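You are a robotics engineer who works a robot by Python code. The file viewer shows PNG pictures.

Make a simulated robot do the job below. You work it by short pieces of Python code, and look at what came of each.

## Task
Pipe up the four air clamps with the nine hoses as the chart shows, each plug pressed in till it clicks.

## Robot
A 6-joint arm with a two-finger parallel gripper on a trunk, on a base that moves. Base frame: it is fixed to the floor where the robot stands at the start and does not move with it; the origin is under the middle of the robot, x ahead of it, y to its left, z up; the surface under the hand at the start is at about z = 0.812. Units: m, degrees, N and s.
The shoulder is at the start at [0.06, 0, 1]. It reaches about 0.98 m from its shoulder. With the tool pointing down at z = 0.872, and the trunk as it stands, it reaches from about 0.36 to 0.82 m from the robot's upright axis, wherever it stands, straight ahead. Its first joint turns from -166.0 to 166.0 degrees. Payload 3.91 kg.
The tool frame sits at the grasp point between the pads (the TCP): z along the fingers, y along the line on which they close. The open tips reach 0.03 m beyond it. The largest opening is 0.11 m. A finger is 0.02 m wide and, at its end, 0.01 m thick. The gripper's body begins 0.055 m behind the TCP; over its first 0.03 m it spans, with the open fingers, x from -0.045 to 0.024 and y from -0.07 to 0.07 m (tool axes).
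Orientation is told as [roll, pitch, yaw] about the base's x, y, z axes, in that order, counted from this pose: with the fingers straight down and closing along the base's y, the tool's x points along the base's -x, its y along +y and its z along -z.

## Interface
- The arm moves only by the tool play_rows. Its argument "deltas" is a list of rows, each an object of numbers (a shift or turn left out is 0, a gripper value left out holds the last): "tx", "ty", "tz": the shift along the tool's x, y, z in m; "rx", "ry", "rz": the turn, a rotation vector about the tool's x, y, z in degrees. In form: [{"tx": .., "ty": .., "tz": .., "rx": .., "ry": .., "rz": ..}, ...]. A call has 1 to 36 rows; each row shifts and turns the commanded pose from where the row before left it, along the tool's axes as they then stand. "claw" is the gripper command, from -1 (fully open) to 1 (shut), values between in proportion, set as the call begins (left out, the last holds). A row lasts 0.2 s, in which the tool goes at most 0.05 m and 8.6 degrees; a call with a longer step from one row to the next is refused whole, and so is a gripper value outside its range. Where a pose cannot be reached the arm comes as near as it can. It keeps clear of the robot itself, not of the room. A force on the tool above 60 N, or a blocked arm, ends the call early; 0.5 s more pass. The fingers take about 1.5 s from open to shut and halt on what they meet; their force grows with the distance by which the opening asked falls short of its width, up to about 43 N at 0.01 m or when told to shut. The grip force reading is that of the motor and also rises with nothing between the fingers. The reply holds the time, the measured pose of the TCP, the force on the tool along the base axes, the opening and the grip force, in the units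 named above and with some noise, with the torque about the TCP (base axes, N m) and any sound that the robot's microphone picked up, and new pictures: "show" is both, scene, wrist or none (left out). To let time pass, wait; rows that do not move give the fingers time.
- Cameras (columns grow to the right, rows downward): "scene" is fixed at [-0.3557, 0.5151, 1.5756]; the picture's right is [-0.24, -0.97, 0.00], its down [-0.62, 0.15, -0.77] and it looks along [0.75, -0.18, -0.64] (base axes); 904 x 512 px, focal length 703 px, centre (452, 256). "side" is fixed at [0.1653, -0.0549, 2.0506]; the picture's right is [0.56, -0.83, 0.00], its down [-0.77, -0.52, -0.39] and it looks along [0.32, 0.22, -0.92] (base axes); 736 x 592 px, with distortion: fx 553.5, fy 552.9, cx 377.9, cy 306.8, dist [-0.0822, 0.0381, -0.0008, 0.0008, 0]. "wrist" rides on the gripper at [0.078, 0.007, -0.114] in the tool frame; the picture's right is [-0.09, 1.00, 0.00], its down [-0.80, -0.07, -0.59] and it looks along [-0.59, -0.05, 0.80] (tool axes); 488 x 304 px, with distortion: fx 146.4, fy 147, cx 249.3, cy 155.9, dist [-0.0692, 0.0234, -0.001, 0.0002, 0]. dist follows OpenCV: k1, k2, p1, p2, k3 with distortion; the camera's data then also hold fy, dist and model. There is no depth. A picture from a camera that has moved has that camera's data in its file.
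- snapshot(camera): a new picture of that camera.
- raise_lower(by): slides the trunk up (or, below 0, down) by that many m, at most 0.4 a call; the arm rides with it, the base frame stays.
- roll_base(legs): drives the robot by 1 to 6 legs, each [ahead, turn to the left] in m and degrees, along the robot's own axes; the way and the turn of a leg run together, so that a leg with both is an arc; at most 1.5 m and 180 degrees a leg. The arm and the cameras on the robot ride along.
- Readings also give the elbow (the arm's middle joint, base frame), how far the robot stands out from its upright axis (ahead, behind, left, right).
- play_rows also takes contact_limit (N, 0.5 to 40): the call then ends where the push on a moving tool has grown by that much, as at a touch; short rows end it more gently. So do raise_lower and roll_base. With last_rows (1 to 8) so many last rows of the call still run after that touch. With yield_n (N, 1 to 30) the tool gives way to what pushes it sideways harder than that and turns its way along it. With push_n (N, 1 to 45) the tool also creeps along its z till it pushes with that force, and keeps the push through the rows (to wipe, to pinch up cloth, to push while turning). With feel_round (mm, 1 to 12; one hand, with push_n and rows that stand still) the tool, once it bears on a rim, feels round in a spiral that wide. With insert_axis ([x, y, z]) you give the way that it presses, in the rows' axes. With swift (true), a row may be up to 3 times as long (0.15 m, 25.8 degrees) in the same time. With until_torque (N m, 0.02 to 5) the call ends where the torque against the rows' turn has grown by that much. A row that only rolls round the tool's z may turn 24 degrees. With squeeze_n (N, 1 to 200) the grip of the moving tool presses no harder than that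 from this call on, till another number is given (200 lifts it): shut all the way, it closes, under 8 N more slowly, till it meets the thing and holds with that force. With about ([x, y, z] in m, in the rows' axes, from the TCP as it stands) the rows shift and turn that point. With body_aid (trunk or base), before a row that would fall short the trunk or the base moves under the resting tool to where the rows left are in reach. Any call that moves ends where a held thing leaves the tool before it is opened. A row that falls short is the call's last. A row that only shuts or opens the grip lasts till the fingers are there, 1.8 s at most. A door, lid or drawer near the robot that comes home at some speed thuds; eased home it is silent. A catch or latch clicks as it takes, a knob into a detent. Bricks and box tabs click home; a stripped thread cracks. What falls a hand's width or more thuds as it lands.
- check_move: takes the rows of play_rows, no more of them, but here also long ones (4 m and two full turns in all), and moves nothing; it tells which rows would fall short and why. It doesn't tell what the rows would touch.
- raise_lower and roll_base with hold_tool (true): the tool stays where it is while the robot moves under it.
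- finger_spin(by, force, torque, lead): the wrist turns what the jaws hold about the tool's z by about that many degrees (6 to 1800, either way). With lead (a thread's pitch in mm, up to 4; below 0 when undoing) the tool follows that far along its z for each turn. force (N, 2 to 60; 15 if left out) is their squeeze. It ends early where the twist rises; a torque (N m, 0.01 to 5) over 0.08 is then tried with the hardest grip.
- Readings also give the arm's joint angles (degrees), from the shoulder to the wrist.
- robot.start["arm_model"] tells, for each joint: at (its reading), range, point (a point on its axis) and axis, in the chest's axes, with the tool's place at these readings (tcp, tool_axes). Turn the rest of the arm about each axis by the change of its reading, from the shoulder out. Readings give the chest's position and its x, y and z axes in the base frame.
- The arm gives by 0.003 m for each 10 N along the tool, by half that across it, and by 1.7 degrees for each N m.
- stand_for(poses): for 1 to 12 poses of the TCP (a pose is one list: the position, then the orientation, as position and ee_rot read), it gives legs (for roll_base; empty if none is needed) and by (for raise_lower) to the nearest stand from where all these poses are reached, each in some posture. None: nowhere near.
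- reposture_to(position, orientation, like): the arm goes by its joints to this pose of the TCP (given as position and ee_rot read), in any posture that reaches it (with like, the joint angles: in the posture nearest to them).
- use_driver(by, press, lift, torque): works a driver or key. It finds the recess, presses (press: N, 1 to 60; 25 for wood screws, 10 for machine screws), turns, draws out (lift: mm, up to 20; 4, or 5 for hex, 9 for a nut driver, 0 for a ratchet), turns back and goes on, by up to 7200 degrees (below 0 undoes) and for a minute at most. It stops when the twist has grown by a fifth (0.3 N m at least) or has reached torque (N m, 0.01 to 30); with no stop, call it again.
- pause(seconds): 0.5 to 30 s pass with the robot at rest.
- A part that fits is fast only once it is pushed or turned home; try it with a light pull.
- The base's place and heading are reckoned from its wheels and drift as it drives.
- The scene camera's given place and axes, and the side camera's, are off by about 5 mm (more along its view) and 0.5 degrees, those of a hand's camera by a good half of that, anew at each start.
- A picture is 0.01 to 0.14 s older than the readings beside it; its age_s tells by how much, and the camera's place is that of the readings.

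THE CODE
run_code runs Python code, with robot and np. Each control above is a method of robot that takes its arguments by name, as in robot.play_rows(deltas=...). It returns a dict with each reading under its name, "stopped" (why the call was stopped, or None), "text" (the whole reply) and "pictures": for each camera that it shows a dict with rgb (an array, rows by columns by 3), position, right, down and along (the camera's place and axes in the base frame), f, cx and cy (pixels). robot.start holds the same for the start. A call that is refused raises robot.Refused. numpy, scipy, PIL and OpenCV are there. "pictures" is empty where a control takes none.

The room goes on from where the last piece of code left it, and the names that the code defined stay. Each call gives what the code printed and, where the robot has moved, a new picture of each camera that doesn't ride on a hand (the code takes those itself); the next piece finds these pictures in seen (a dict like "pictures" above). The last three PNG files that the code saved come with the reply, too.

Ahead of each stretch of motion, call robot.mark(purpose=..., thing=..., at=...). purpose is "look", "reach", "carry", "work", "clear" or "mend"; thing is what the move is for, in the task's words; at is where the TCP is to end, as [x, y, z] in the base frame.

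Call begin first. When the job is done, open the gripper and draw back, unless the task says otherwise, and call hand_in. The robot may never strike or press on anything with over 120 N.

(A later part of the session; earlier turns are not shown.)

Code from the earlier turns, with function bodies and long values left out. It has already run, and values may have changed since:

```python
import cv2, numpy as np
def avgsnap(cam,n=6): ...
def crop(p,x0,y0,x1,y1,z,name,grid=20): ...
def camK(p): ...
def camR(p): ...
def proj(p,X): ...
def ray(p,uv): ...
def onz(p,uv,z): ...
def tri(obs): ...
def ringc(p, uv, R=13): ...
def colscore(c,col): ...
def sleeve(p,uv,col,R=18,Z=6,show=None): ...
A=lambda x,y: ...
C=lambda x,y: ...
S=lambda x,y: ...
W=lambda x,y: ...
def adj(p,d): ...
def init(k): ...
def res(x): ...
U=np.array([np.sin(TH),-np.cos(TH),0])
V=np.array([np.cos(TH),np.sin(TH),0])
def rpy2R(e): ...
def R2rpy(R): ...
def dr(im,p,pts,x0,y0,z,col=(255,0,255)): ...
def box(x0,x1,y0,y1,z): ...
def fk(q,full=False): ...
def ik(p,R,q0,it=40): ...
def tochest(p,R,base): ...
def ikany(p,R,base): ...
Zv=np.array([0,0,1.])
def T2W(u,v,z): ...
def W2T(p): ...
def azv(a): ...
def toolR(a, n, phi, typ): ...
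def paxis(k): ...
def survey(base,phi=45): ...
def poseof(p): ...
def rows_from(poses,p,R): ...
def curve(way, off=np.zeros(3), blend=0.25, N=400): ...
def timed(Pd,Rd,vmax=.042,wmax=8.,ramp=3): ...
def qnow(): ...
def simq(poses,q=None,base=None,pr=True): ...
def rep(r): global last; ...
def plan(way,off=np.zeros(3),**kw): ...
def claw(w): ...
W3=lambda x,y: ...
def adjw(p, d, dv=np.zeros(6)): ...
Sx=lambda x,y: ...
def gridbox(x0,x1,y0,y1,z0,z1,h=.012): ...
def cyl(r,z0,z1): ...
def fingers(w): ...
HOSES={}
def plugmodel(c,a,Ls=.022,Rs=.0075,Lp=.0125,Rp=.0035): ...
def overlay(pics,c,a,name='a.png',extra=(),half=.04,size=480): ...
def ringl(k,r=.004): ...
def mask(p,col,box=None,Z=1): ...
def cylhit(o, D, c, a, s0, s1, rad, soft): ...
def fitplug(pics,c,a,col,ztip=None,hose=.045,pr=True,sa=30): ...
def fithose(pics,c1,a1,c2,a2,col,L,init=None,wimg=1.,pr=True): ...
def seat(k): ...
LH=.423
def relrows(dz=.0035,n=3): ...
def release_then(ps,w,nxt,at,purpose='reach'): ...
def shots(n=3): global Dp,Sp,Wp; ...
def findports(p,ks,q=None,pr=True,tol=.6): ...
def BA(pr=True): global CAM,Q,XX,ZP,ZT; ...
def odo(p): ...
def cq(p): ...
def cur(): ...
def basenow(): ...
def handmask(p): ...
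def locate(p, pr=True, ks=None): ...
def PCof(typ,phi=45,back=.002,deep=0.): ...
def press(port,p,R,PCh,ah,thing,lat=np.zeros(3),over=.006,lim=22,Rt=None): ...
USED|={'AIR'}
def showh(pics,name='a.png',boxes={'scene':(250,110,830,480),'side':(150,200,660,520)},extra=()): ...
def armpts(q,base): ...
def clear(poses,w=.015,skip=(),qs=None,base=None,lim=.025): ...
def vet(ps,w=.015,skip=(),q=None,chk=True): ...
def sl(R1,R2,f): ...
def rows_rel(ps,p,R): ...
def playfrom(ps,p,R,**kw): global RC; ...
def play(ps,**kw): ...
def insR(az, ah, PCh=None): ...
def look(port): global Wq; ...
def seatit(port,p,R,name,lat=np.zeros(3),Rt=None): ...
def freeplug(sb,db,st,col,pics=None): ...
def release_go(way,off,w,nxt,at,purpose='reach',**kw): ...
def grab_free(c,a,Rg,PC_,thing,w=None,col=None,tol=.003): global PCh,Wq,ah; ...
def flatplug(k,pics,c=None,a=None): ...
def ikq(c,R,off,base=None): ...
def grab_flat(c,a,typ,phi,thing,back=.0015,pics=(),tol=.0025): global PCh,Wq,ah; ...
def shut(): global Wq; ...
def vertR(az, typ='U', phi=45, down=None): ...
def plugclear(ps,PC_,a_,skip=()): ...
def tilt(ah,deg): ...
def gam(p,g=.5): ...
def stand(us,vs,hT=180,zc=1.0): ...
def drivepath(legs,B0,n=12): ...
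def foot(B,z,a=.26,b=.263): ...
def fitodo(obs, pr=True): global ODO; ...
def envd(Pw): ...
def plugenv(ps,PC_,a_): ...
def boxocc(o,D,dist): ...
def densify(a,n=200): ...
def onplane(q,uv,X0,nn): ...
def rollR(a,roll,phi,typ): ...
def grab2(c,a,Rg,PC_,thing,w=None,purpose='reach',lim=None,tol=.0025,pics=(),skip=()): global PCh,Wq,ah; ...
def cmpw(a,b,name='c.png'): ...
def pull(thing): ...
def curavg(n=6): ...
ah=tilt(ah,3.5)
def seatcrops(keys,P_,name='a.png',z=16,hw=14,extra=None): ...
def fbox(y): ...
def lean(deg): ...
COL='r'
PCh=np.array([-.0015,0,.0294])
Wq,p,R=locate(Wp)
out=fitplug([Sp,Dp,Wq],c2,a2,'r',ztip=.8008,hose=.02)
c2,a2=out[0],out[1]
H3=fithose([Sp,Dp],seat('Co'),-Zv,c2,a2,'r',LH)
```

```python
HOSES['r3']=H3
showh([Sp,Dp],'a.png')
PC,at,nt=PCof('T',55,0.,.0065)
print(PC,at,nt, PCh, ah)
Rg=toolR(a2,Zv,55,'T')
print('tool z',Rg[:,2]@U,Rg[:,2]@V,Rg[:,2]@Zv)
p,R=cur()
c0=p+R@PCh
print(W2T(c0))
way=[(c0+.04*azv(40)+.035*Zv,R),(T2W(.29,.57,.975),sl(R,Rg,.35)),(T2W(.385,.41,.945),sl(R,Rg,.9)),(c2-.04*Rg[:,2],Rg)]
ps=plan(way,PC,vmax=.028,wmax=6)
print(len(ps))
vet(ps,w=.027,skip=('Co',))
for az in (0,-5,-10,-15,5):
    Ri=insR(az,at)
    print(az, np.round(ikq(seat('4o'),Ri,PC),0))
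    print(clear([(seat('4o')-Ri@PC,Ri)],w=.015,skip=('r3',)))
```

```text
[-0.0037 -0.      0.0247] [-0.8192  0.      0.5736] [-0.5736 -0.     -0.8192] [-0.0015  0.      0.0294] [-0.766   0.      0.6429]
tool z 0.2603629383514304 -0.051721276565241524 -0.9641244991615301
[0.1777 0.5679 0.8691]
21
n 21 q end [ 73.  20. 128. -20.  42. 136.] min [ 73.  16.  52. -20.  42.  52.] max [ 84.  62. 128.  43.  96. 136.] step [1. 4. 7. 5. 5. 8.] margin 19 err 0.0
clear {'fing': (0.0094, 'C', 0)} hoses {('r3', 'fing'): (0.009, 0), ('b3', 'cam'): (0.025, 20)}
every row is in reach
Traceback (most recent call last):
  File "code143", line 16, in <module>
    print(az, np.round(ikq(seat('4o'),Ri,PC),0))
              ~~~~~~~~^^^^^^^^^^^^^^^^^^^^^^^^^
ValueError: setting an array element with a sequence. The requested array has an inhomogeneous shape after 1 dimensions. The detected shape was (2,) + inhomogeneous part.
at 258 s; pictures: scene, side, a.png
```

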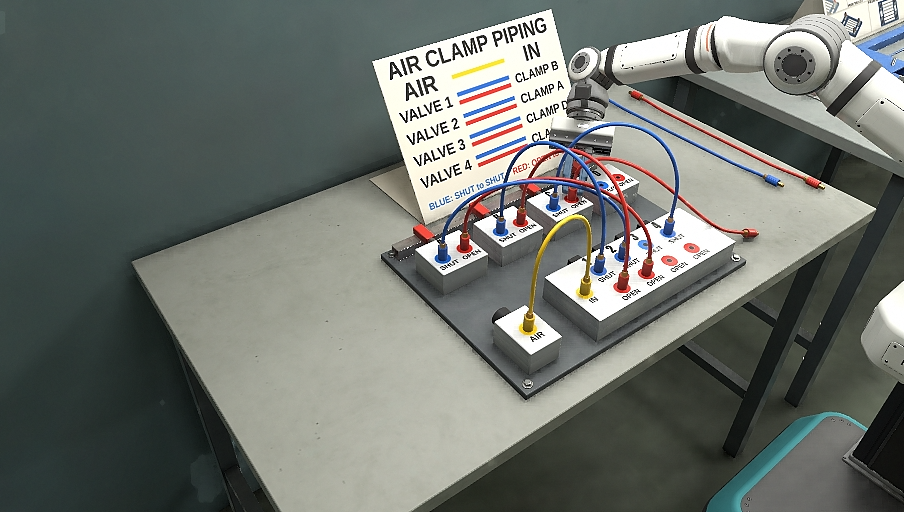

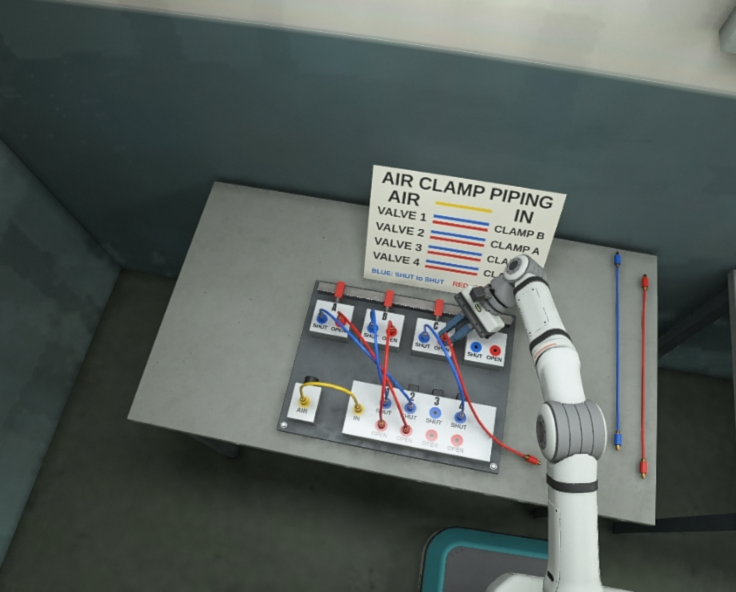

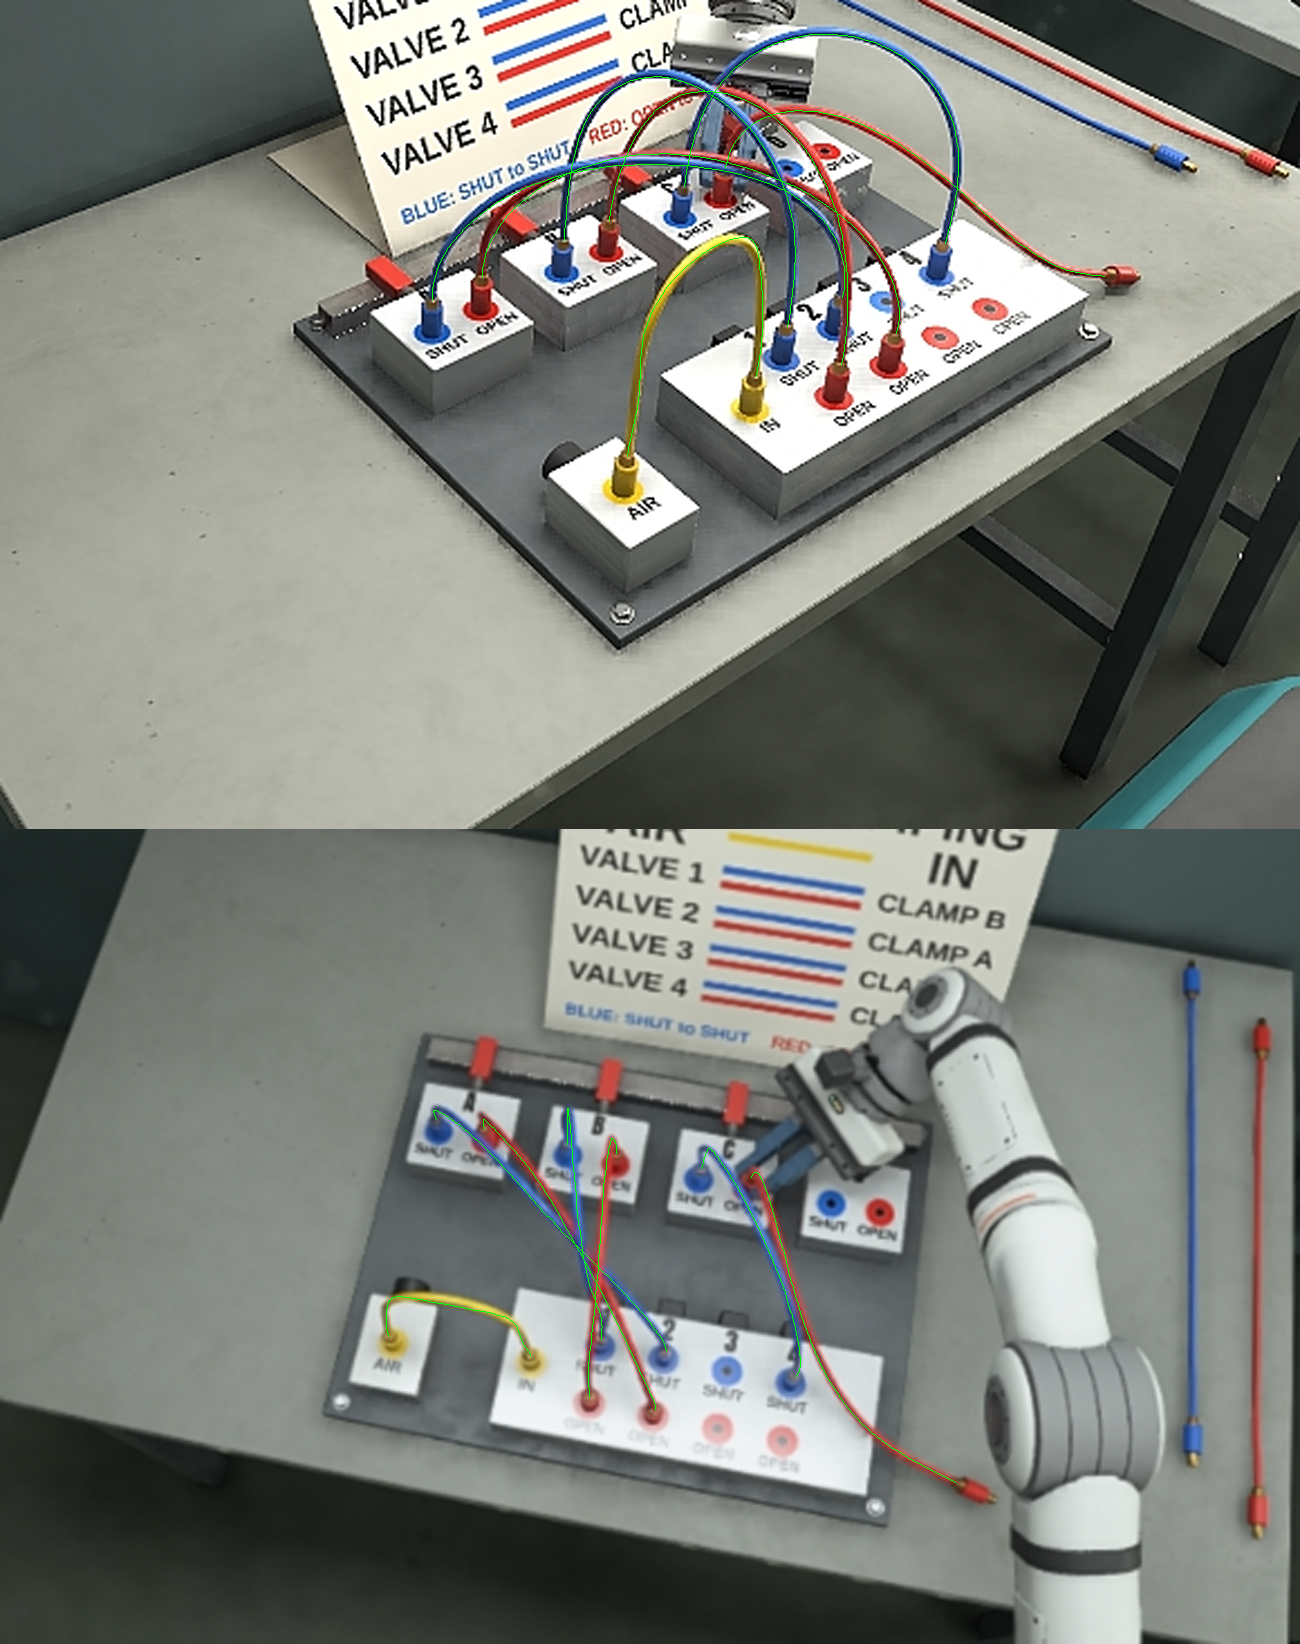

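```python
print(ikq(seat('4o'),insR(0,at),PC))
for az in (5,0,-5,-10,-15):
    Ri=insR(az,at)
    print(az, ikq(seat('4o'),Ri,PC))
    clear([(seat('4o')-Ri@PC,Ri)],w=.015,skip=('r3',))
H3p=fithose([Sp,Dp],seat('Co'),-Zv,seat('4o'),-Zv,'r',LH,wimg=0.)
import dis
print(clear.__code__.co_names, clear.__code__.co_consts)
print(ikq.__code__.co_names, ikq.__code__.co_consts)
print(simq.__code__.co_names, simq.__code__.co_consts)
```

```text
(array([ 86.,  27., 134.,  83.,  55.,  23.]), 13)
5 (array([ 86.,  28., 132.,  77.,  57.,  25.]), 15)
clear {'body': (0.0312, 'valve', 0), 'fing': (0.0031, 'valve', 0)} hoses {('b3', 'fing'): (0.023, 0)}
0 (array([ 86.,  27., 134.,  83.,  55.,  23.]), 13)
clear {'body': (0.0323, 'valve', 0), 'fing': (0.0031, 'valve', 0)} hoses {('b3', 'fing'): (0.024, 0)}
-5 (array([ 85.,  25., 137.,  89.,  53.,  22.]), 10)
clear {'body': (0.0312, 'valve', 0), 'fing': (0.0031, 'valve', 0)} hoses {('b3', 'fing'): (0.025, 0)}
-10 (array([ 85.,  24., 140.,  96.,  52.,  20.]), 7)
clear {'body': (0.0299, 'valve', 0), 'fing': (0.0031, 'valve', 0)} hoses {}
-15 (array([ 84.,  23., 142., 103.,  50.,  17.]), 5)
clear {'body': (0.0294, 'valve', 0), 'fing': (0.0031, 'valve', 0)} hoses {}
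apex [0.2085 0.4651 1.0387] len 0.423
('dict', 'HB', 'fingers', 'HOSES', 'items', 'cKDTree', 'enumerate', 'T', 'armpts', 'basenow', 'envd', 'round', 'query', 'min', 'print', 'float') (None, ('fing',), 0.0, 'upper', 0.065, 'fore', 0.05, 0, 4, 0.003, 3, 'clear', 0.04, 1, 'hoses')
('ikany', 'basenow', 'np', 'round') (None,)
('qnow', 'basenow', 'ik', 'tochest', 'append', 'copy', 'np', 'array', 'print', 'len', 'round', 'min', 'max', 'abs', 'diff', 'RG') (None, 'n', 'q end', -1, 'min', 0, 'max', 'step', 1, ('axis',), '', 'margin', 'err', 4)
at 258 s; pictures: none, as the robot has not moved
```

```python
import io, contextlib
def quiet(f,*a,**k):
    s=io.StringIO()
    with contextlib.redirect_stdout(s): r=f(*a,**k)
    return r,s.getvalue().strip()
Hsave=dict(HOSES); Usave=set(USED) if isinstance(USED,set) else list(USED)
print(USED)
HOSES['r3']=H3p
if isinstance(USED,set): USED.add('4o')
else: USED.append('4o')
for typ,phi in (('T',55),('T',65),('U',40),('U',50)):
    PC_,at_,nt_=PCof(typ,phi,0.,.0065)
    for az in (-45,-60,-75,-85,-92,-100,-110):
        Ri=insR(az,at_)
        try: k=ikq(seat('3s'),Ri,PC_)
        except Exception as e: k=str(e)
        r,s=quiet(clear,[(seat('3s')-Ri@PC_,Ri)],w=.015)
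        print(typ,phi,az,k,s)
HOSES.clear(); HOSES.update(Hsave)
if isinstance(USED,set): USED.discard('4o')
else: USED.remove('4o')
```

```text
{'2s', 'Cs', 'Bs', '4s', 'Ao', '1s', 'IN', 'As', 'Bo', 'AIR', 'Co', '2o', '1o'}
T 55 -45 (array([ 64.,  23., 142., 159.,  41.,   6.]), 5) clear {'body': (0.026, 'valve', 0), 'fing': (0.0031, 'valve', 0)} hoses {('b3', 'body'): (0.01, 0), ('r3', 'body'): (-0.0, 0), ('r3', 'cam'): (0.008, 0), ('b3', 'fing'): (0.012, 0), ('r3', 'fing'): (0.003, 0)}
T 55 -60 (array([  56.,   23.,  143., -172.,   41.,   -2.]), -8) clear {'body': (0.026, 'valve', 0), 'fing': (0.0031, 'valve', 0)} hoses {('b3', 'body'): (0.021, 0), ('r3', 'body'): (-0.0, 0), ('r3', 'cam'): (0.015, 0), ('b3', 'fing'): (0.021, 0), ('r3', 'fing'): (-0.002, 0)}
T 55 -75 (array([  48.,   24.,  140., -142.,   42.,  -12.]), 7) clear {'body': (0.0262, 'valve', 0), 'fing': (0.0031, 'valve', 0)} hoses {('r3', 'body'): (-0.001, 0), ('r3', 'fing'): (0.014, 0)}
T 55 -85 (array([  43.,   25.,  137., -124.,   44.,  -18.]), 10) clear {'body': (0.0276, 'valve', 0), 'fing': (0.0031, 'valve', 0)} hoses {('r1', 'body'): (0.013, 0), ('r3', 'body'): (-0.002, 0), ('r3', 'fing'): (0.024, 0)}
T 55 -92 (array([  41.,   27.,  134., -112.,   45.,  -22.]), 13) clear {'body': (0.028, 'valve', 0), 'fing': (0.0031, 'valve', 0)} hoses {('r1', 'body'): (0.005, 0), ('r3', 'body'): (0.003, 0)}
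T 55 -100 (array([  39.,   28.,  130., -100.,   48.,  -26.]), 17) clear {'body': (0.0268, 'valve', 0), 'fing': (0.0031, 'valve', 0)} hoses {('r1', 'body'): (0.001, 0), ('r3', 'body'): (0.011, 0), ('r1', 'fing'): (0.02, 0)}
T 55 -110 (array([ 37.,  31., 125., -87.,  52., -30.]), 22) clear {'body': (0.026, 'valve', 0), 'fing': (0.0031, 'valve', 0)} hoses {('r1', 'body'): (0.0, 0), ('r3', 'body'): (0.023, 0), ('r1', 'fing'): (0.01, 0)}
T 65 -45 (array([ 65.,  29., 145., 161.,  59.,   2.]), 2) clear {'body': (0.0085, 'valve', 0), 'wrist': (0.0396, 'valve', 0), 'fing': (0.0022, 'valve', 0)} hoses {('b3', 'body'): (0.02, 0), ('r3', 'body'): (0.002, 0), ('r3', 'cam'): (0.022, 0), ('b3', 'fing'): (0.012, 0), ('r3', 'fing'): (0.001, 0)}
T 65 -60 (array([  55.,   29.,  146., -173.,   59.,   -1.]), -9) clear {'body': (0.0085, 'valve', 0), 'fing': (0.0022, 'valve', 0)} hoses {('r3', 'body'): (-0.002, 0), ('b3', 'fing'): (0.021, 0), ('r3', 'fing'): (-0.001, 0)}
T 65 -75 (array([  46.,   29.,  143., -146.,   58.,   -5.]), 4) clear {'body': (0.0096, 'valve', 0), 'fing': (0.0022, 'valve', 0)} hoses {('r3', 'body'): (0.0, 0), ('r3', 'fing'): (0.014, 0)}
T 65 -85 (array([  41.,   30.,  139., -129.,   58.,   -9.]), 8) clear {'body': (0.0132, 'valve', 0), 'fing': (0.0022, 'valve', 0)} hoses {('r1', 'body'): (0.018, 0), ('r3', 'body'): (0.006, 0), ('r3', 'fing'): (0.024, 0)}
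T 65 -92 (array([  38.,   32.,  136., -118.,   58.,  -12.]), 11) clear {'body': (0.0142, 'valve', 0), 'fing': (0.0022, 'valve', 0)} hoses {('r1', 'body'): (0.01, 0), ('r3', 'body'): (0.012, 0)}
T 65 -100 (array([  36.,   33.,  132., -106.,   60.,  -16.]), 15) clear {'body': (0.0114, 'valve', 0), 'fing': (0.0022, 'valve', 0)} hoses {('r1', 'body'): (0.003, 0), ('r3', 'body'): (0.02, 0), ('r1', 'fing'): (0.019, 0)}
T 65 -110 (array([ 35.,  35., 126., -93.,  62., -21.]), 21) clear {'body': (0.0085, 'valve', 0), 'fing': (0.0022, 'valve', 0)} hoses {('r1', 'body'): (0.0, 0), ('r1', 'fing'): (0.009, 0)}
U 40 -45 (array([  62.,   19.,  135.,  143.,   16., -156.]), 12) clear {'fing': (0.0048, 'valve', 0)} hoses {('b3', 'body'): (-0.001, 0), ('r3', 'body'): (0.001, 0), ('r3', 'wrist'): (0.012, 0), ('b3', 'fing'): (0.01, 0), ('r3', 'fing'): (0.013, 0)}
U 40 -60 (array([ 56.,  19., 135.,  15., -15., -10.]), 12) clear {'fing': (0.0048, 'valve', 0)} hoses {('b3', 'body'): (0.003, 0), ('r3', 'body'): (0.001, 0), ('r3', 'wrist'): (0.018, 0), ('b3', 'fing'): (0.019, 0), ('r3', 'fing'): (0.009, 0)}
U 40 -75 (array([  51.,   20.,  134., -121.,   20.,  143.]), 13) clear {'fing': (0.0048, 'valve', 0)} hoses {('r1', 'body'): (0.018, 0), ('b3', 'body'): (0.014, 0), ('r3', 'body'): (-0.002, 0), ('r3', 'fing'): (0.014, 0)}
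U 40 -85 (array([  48.,   21.,  131., -101.,   25.,  135.]), 16) clear {'fing': (0.0048, 'valve', 0)} hoses {('r1', 'body'): (0.01, 0), ('b3', 'body'): (0.023, 0), ('r3', 'body'): (0.001, 0), ('r3', 'fing'): (0.023, 0)}
U 40 -92 (array([ 46.,  22., 129., -91.,  29., 132.]), 18) clear {'fing': (0.0048, 'valve', 0)} hoses {('r1', 'body'): (0.003, 0), ('r3', 'body'): (0.0, 0)}
U 40 -100 (array([ 44.,  24., 126., -81.,  34., 130.]), 21) clear {'fing': (0.0048, 'valve', 0)} hoses {('b1', 'body'): (0.024, 0), ('r1', 'body'): (0.001, 0), ('r3', 'body'): (-0.0, 0), ('r1', 'fing'): (0.024, 0)}
U 40 -110 (array([ 42.,  26., 122., -70.,  40., 129.]), 25) clear {'fing': (0.0048, 'valve', 0)} hoses {('b1', 'body'): (0.013, 0), ('r1', 'body'): (0.001, 0), ('r3', 'body'): (0.008, 0), ('r1', 'fing'): (0.017, 0)}
U 50 -45 (array([ 64.,  21., 140., -24., -32.,  10.]), 7) clear {'cam': (0.0312, 'valve', 0), 'fing': (0.0036, 'valve', 0)} hoses {('b3', 'body'): (0.005, 0), ('r3', 'body'): (-0.0, 0), ('r3', 'wrist'): (0.024, 0), ('b3', 'fing'): (0.011, 0), ('r3', 'fing'): (0.006, 0)}
U 50 -60 (array([ 56.,  21., 141.,   9., -32.,  -4.]), 6) clear {'fing': (0.0036, 'valve', 0)} hoses {('b3', 'body'): (0.015, 0), ('r3', 'body'): (-0.001, 0), ('b3', 'fing'): (0.02, 0), ('r3', 'fing'): (0.001, 0)}
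U 50 -75 (array([  49.,   22.,  138., -139.,   34.,  163.]), 9) clear {'fing': (0.0036, 'valve', 0)} hoses {('r1', 'body'): (0.022, 0), ('r3', 'body'): (-0.001, 0), ('r3', 'fing'): (0.014, 0)}
U 50 -85 (array([  45.,   24.,  135., -120.,   37.,  156.]), 12) clear {'fing': (0.0036, 'valve', 0)} hoses {('r1', 'body'): (0.011, 0), ('r3', 'body'): (-0.001, 0), ('r3', 'fing'): (0.023, 0)}
U 50 -92 (array([  42.,   25.,  133., -108.,   39.,  152.]), 14) clear {'fing': (0.0036, 'valve', 0)} hoses {('r1', 'body'): (0.004, 0), ('r3', 'body'): (0.001, 0)}
U 50 -100 (array([ 40.,  26., 129., -95.,  43., 148.]), 18) clear {'fing': (0.0036, 'valve', 0)} hoses {('r1', 'body'): (0.001, 0), ('r3', 'body'): (0.006, 0), ('r1', 'fing'): (0.021, 0)}
U 50 -110 (array([ 39.,  29., 124., -82.,  48., 144.]), 23) clear {'fing': (0.0036, 'valve', 0)} hoses {('b1', 'body'): (0.023, 0), ('r1', 'body'): (-0.001, 0), ('r3', 'body'): (0.018, 0), ('r1', 'fing'): (0.012, 0)}
at 258 s; pictures: none, as the robot has not moved
```

```python
PC,at,nt=PCof('T',55,0.,.0065)
Rg=toolR(a2,Zv,55,'T')
p,R=cur(); c0=p+R@PCh
way=[(c0+.04*azv(40)+.035*Zv,R),(T2W(.30,.565,.975),sl(R,Rg,.35)),(T2W(.39,.41,.945),sl(R,Rg,.9)),(c2-.04*Rg[:,2],Rg)]
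ps=plan(way,PC,vmax=.028,wmax=6)
vet(ps,w=.027,skip=('Co',))
# whole next stretch, tested only
Ri=insR(0,at)
c_,R_=c2,Rg
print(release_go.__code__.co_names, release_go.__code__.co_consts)
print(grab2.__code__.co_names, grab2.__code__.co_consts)
release_go(way,PC,.027,'second plug of the red hose',c2-Rg@PC,vmax=.028,wmax=6)
shots(); Wq,p,R=locate(Wp)
c2b,a2b=fitplug([Sp,Dp,Wq],c2,a2,'r',ztip=.8008,hose=.02)
overlay([Sp,Dp,Wq],c2b,a2b,'a.png')
crop(Wp,0,0,488,304,3,'b.png')
```

```text
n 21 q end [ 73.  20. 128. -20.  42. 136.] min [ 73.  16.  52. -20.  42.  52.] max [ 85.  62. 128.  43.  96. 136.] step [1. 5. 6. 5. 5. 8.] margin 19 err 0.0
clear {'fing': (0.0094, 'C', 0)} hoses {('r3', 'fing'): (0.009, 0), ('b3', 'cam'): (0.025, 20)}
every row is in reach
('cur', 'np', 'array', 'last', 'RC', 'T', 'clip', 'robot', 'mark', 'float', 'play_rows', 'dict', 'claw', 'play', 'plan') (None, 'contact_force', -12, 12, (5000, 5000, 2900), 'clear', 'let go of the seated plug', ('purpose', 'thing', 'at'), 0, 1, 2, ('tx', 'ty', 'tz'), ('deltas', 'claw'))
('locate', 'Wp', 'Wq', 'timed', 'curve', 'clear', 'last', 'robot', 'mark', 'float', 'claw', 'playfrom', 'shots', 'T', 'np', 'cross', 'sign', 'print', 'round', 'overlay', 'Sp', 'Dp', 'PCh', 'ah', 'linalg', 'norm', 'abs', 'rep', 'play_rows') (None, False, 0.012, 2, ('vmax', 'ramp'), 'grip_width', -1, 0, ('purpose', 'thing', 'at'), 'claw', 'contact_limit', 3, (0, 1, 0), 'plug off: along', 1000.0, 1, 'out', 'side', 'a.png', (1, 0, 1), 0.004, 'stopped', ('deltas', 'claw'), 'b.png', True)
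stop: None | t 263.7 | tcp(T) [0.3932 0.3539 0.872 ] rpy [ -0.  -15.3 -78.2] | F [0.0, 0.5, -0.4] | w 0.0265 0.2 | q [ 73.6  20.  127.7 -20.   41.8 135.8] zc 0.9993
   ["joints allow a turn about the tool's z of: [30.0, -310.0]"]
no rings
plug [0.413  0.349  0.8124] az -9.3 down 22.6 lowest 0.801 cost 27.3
at 264 s; pictures: scene, side, a.png, b.png
```

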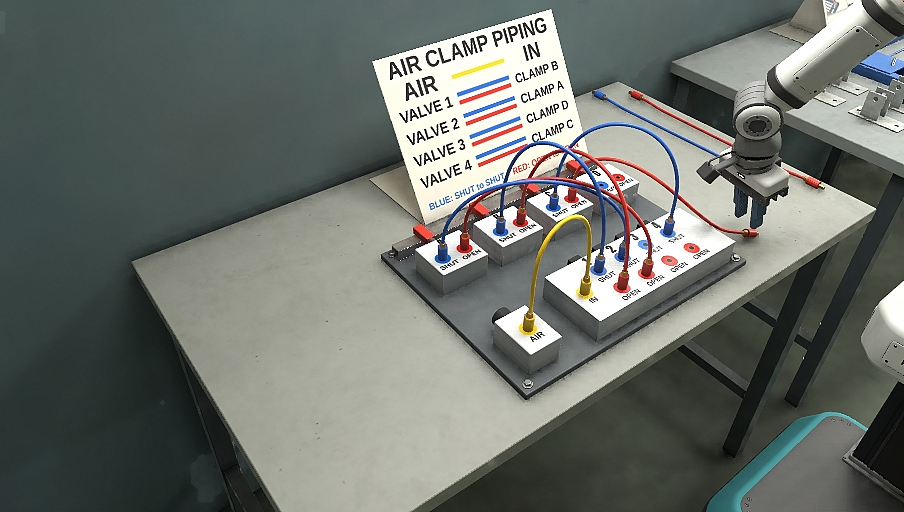

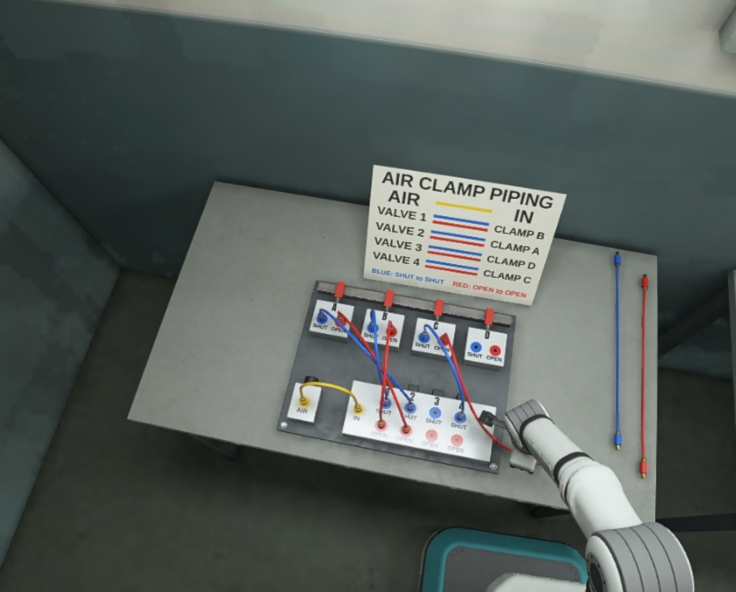

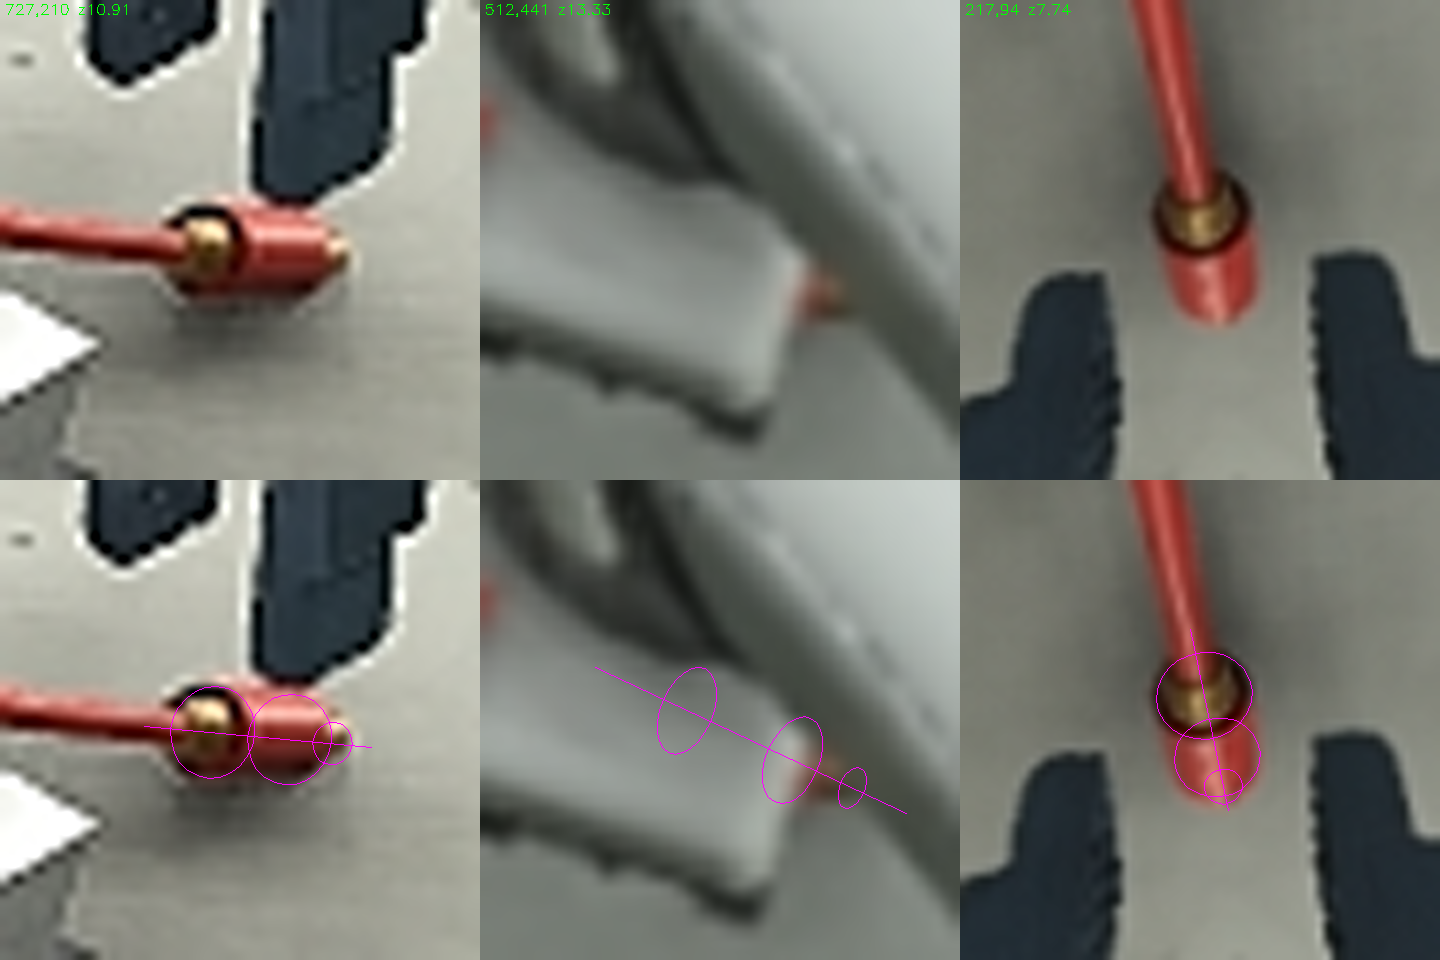

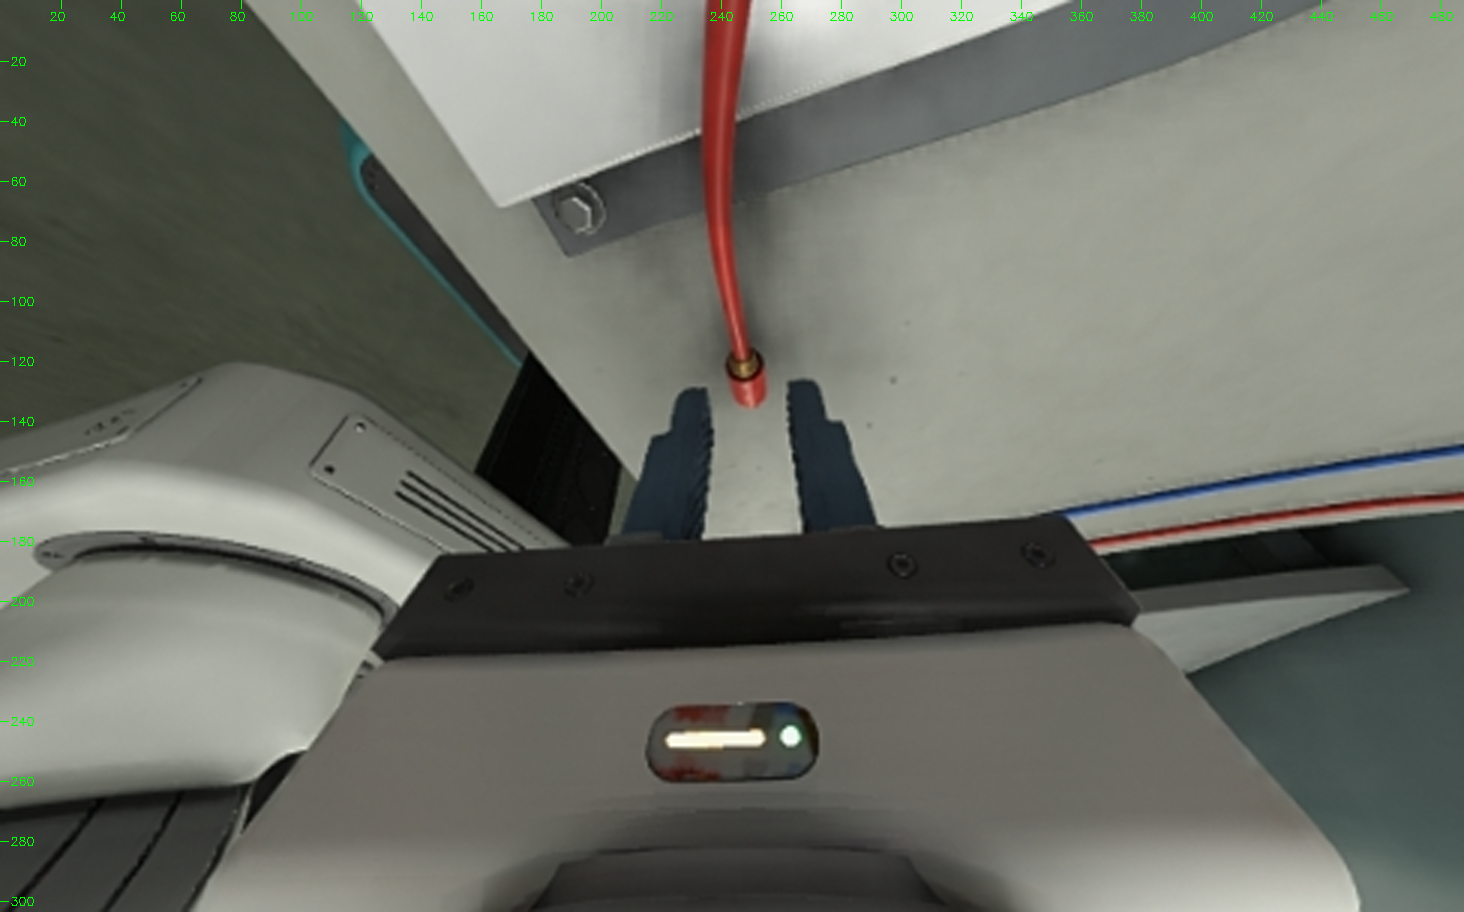

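```python
c2b,a2b=fitplug([Sp,Wq],c2,a2,'r',ztip=.8008,hose=.02)
overlay([Sp,Dp,Wq],c2b,a2b,'a.png')
print((c2b-c2)@U,(c2b-c2)@V,(c2b-c2)[2])
Rg=toolR(a2b,Zv,55,'T')
clear([(c2b-Rg@PC,Rg)],w=.027,skip=('r3',))
```

```text
plug [0.4139 0.3488 0.8125] az -9.3 down 21.1 lowest 0.8016 cost 8.7
-5.448017417365913e-05 -0.0016653053147892526 0.001359934403612817
clear {'fing': (0.0033, 'table', 0)} hoses {}
at 264 s; pictures: a.png
```

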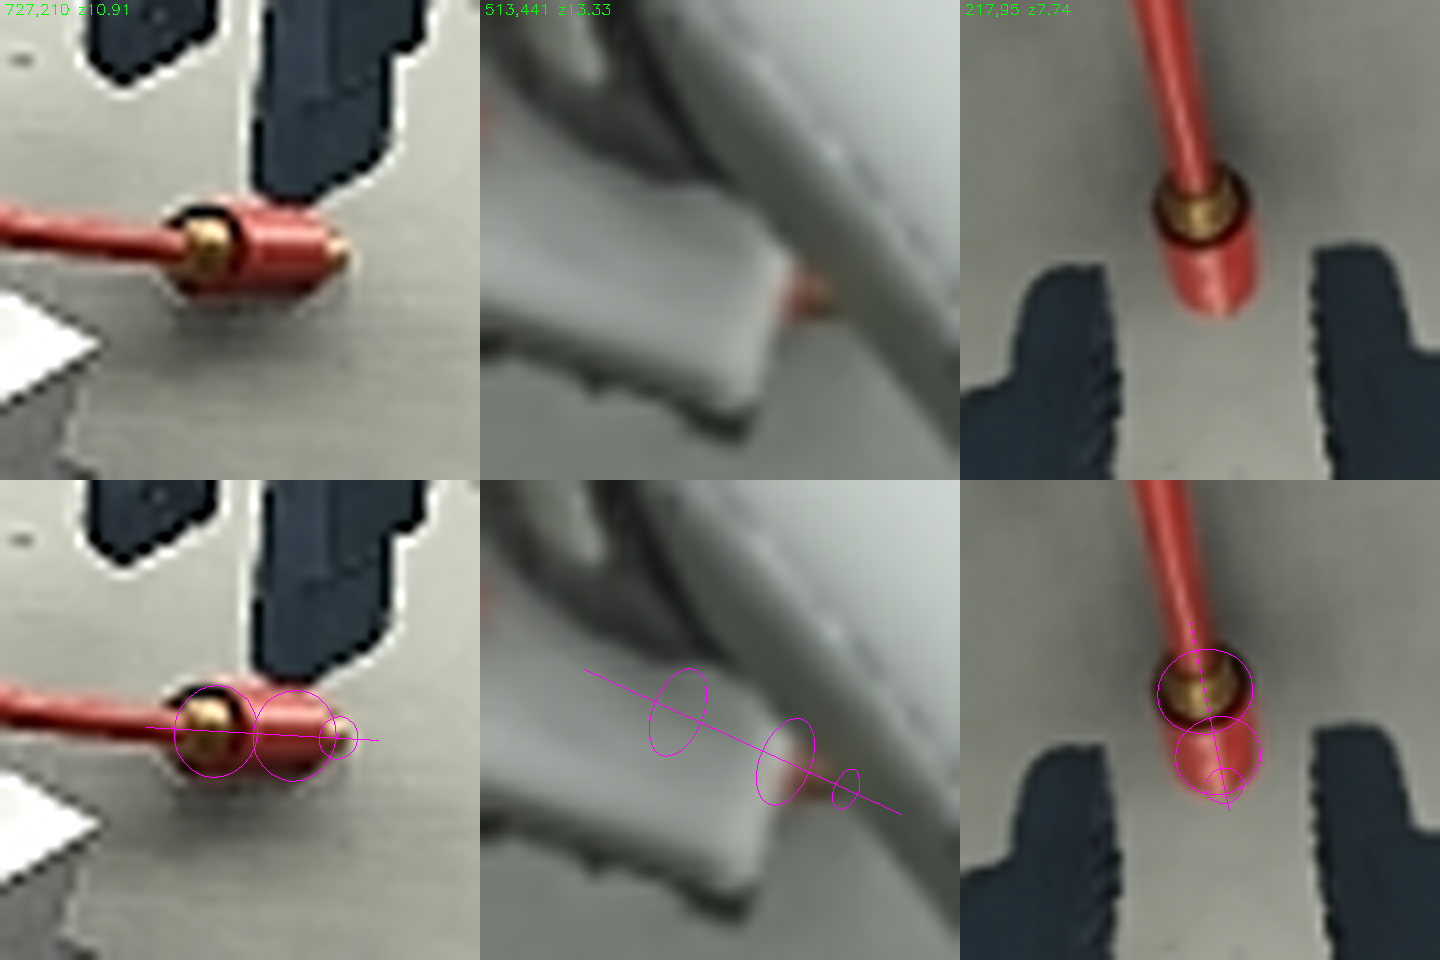

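```python
c2m=(c2+c2b)/2; a2m=a2+a2b; a2m/=np.linalg.norm(a2m)
Rg=toolR(a2m,Zv,55,'T')
COL='r'
grab2(c2m,a2m,Rg,PC,'second plug of the red hose',skip=('r3',))
print(PCh,ah)
```

```text
clear {'fing': (0.0024, 'table', 4)} hoses {('b3', 'cam'): (0.025, 0)}
stop: None | t 265.1 | tcp(T) [0.4043 0.3515 0.834 ] rpy [  0.  -14.8 -77.6] | F [0.4, 0.1, -0.1] | w 0.0265 0.1 | q [ 75.3  24.3 129.9 -23.3  35.  137.8] zc 0.9992
   ["joints allow a turn about the tool's z of: [30.0, -310.0]"]
no rings
plug off: along -0.4 out 0.7 side -0.1
stop: None | t 265.9 | tcp(T) [0.4043 0.3516 0.8345] rpy [  0.1 -14.8 -77.6] | F [0.0, -0.3, 1.1] | w 0.0144 42.6 | q [ 75.2  24.3 129.8 -23.3  35.1 137.8] zc 0.9993
   ['mean force: [0.07, -0.19, 0.58]', "joints allow a turn about the tool's z of: [30.0, -310.0]"]
no rings
[-0.0038 -0.      0.0239] [-0.8174  0.      0.5761]
at 266 s; pictures: scene, side, a.png, b.png
```

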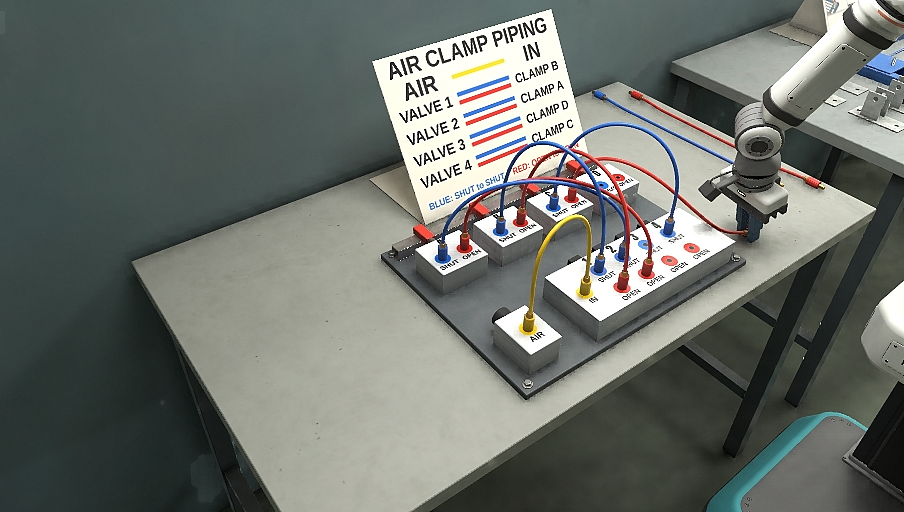

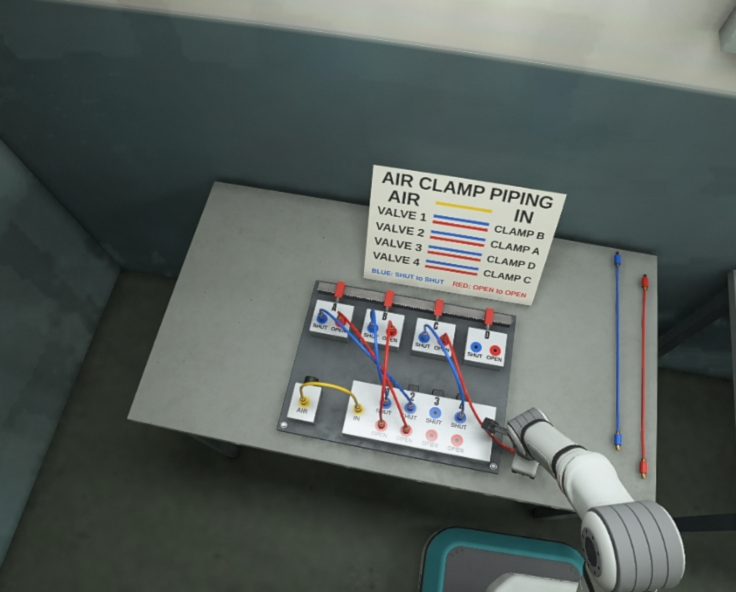

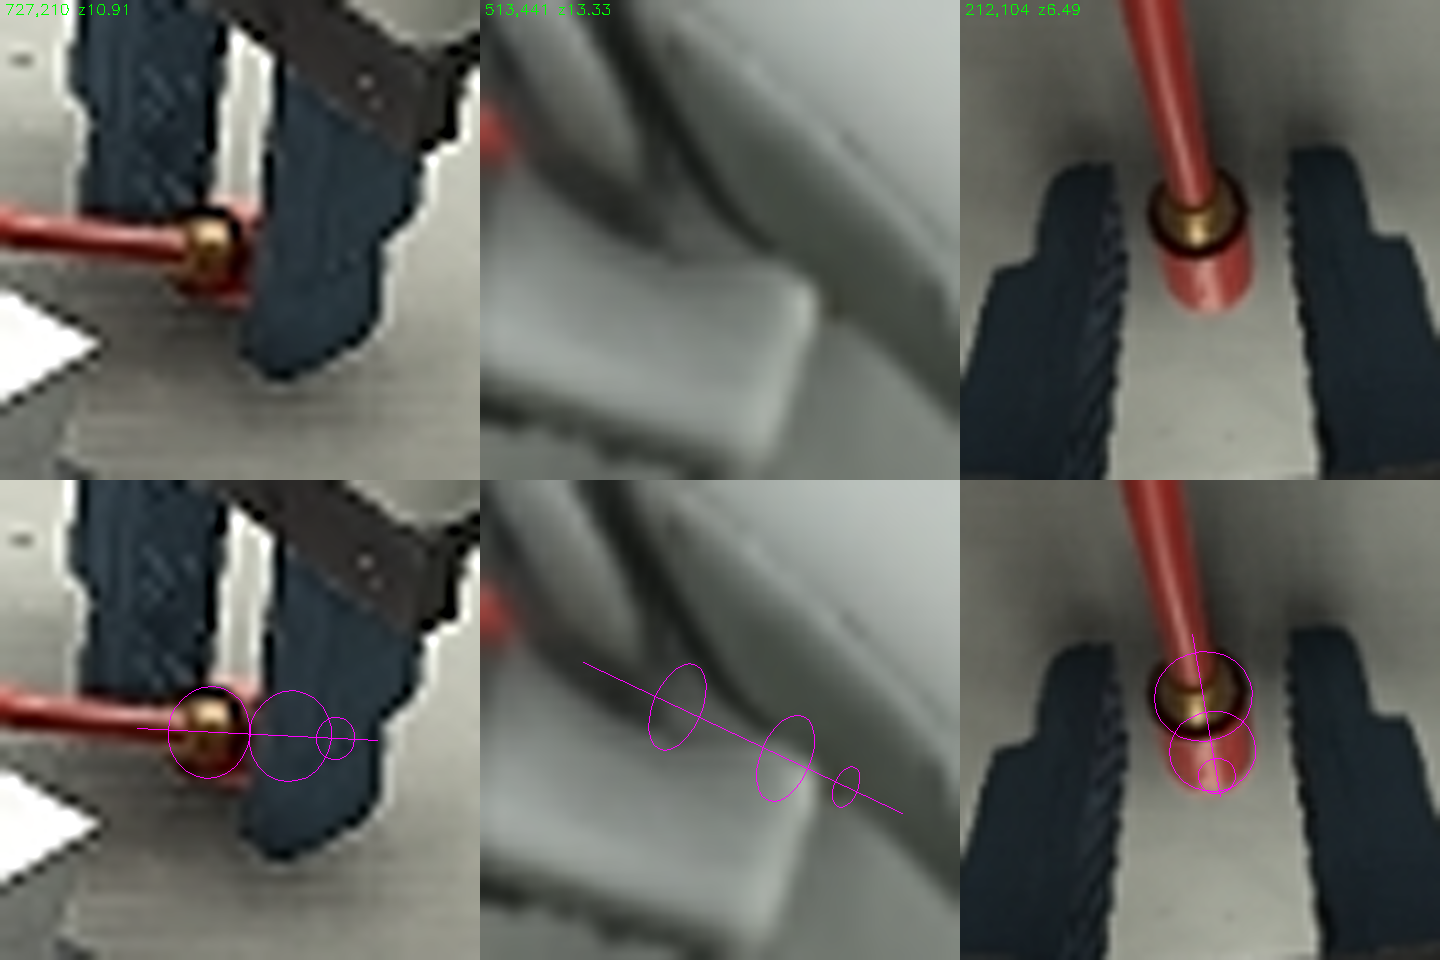

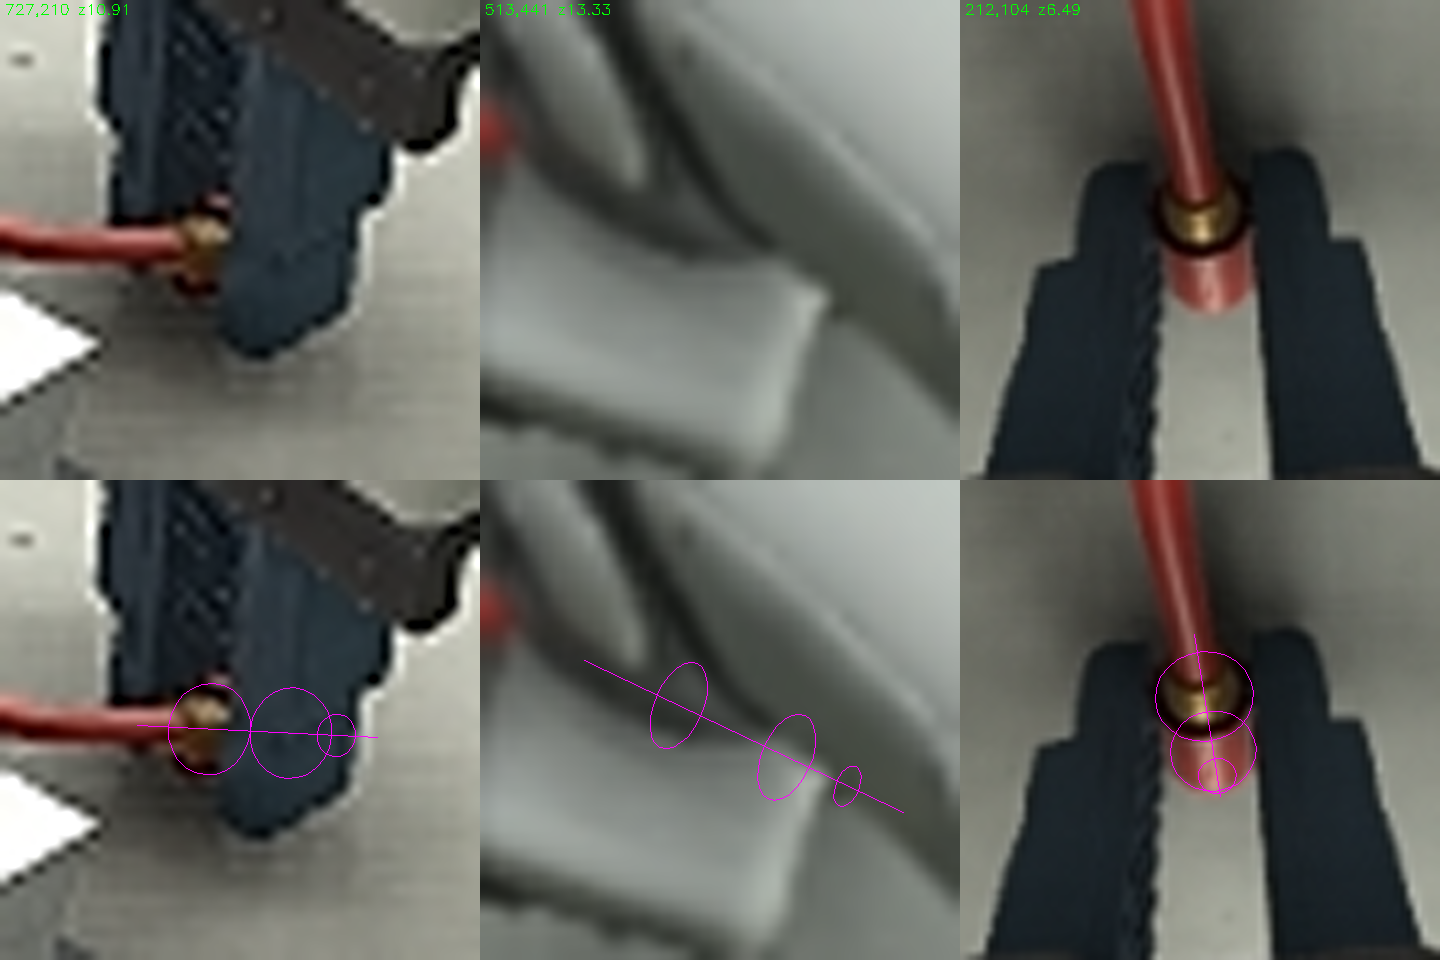

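```python
W0=Wp
p,R=cur(); c0=p+R@PCh
Ri=insR(-3,ah)
S=seat('4o')
way=[(c0+.07*Zv-.012*U+.003*V,sl(R,Ri,.2)),(T2W(.325,.352,.945),sl(R,Ri,.62)),(S+.058*Zv+.015*U,Ri),(S+.024*Zv,Ri)]
ps=plan(way,PCh,vmax=.024,wmax=5)
vet(ps,w=.015,skip=('r3',))
print(plugclear(ps,PCh,ah,skip=('r3',)))
print(plugenv(ps,PCh,ah))
for (pp,RR) in ps: print(np.round(W2T(pp+RR@PCh),3), round(float(np.linalg.norm(pp+RR@PCh-seat('Co'))),3))
```

```text
n 18 q end [ 85.  22. 136.  84.  54.  27.] min [ 75.   7. 130. -22.  35.  27.] max [ 88.  23. 136.  84.  55. 136.] step [2. 4. 1. 8. 3. 9.] margin 11 err 0.0
clear {'fing': (0.0077, 'table', 0)} hoses {('b3', 'fing'): (0.024, 17)}
every row is in reach
None
  plug to room 0.025 valve row 15 | chart []
None
[0.413 0.35  0.818] 0.326
[0.411 0.351 0.831] 0.322
[0.407 0.351 0.852] 0.317
[0.402 0.352 0.874] 0.312
[0.392 0.353 0.89 ] 0.306
[0.379 0.353 0.901] 0.298
[0.366 0.352 0.911] 0.291
[0.353 0.352 0.922] 0.285
[0.34  0.352 0.933] 0.279
[0.327 0.352 0.941] 0.274
[0.314 0.352 0.942] 0.267
[0.301 0.352 0.939] 0.26
[0.289 0.353 0.935] 0.253
[0.276 0.353 0.932] 0.246
[0.262 0.353 0.926] 0.24
[0.249 0.353 0.91 ] 0.232
[0.243 0.353 0.897] 0.228
[0.241 0.353 0.892] 0.227
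at 266 s; pictures: scene, side
```

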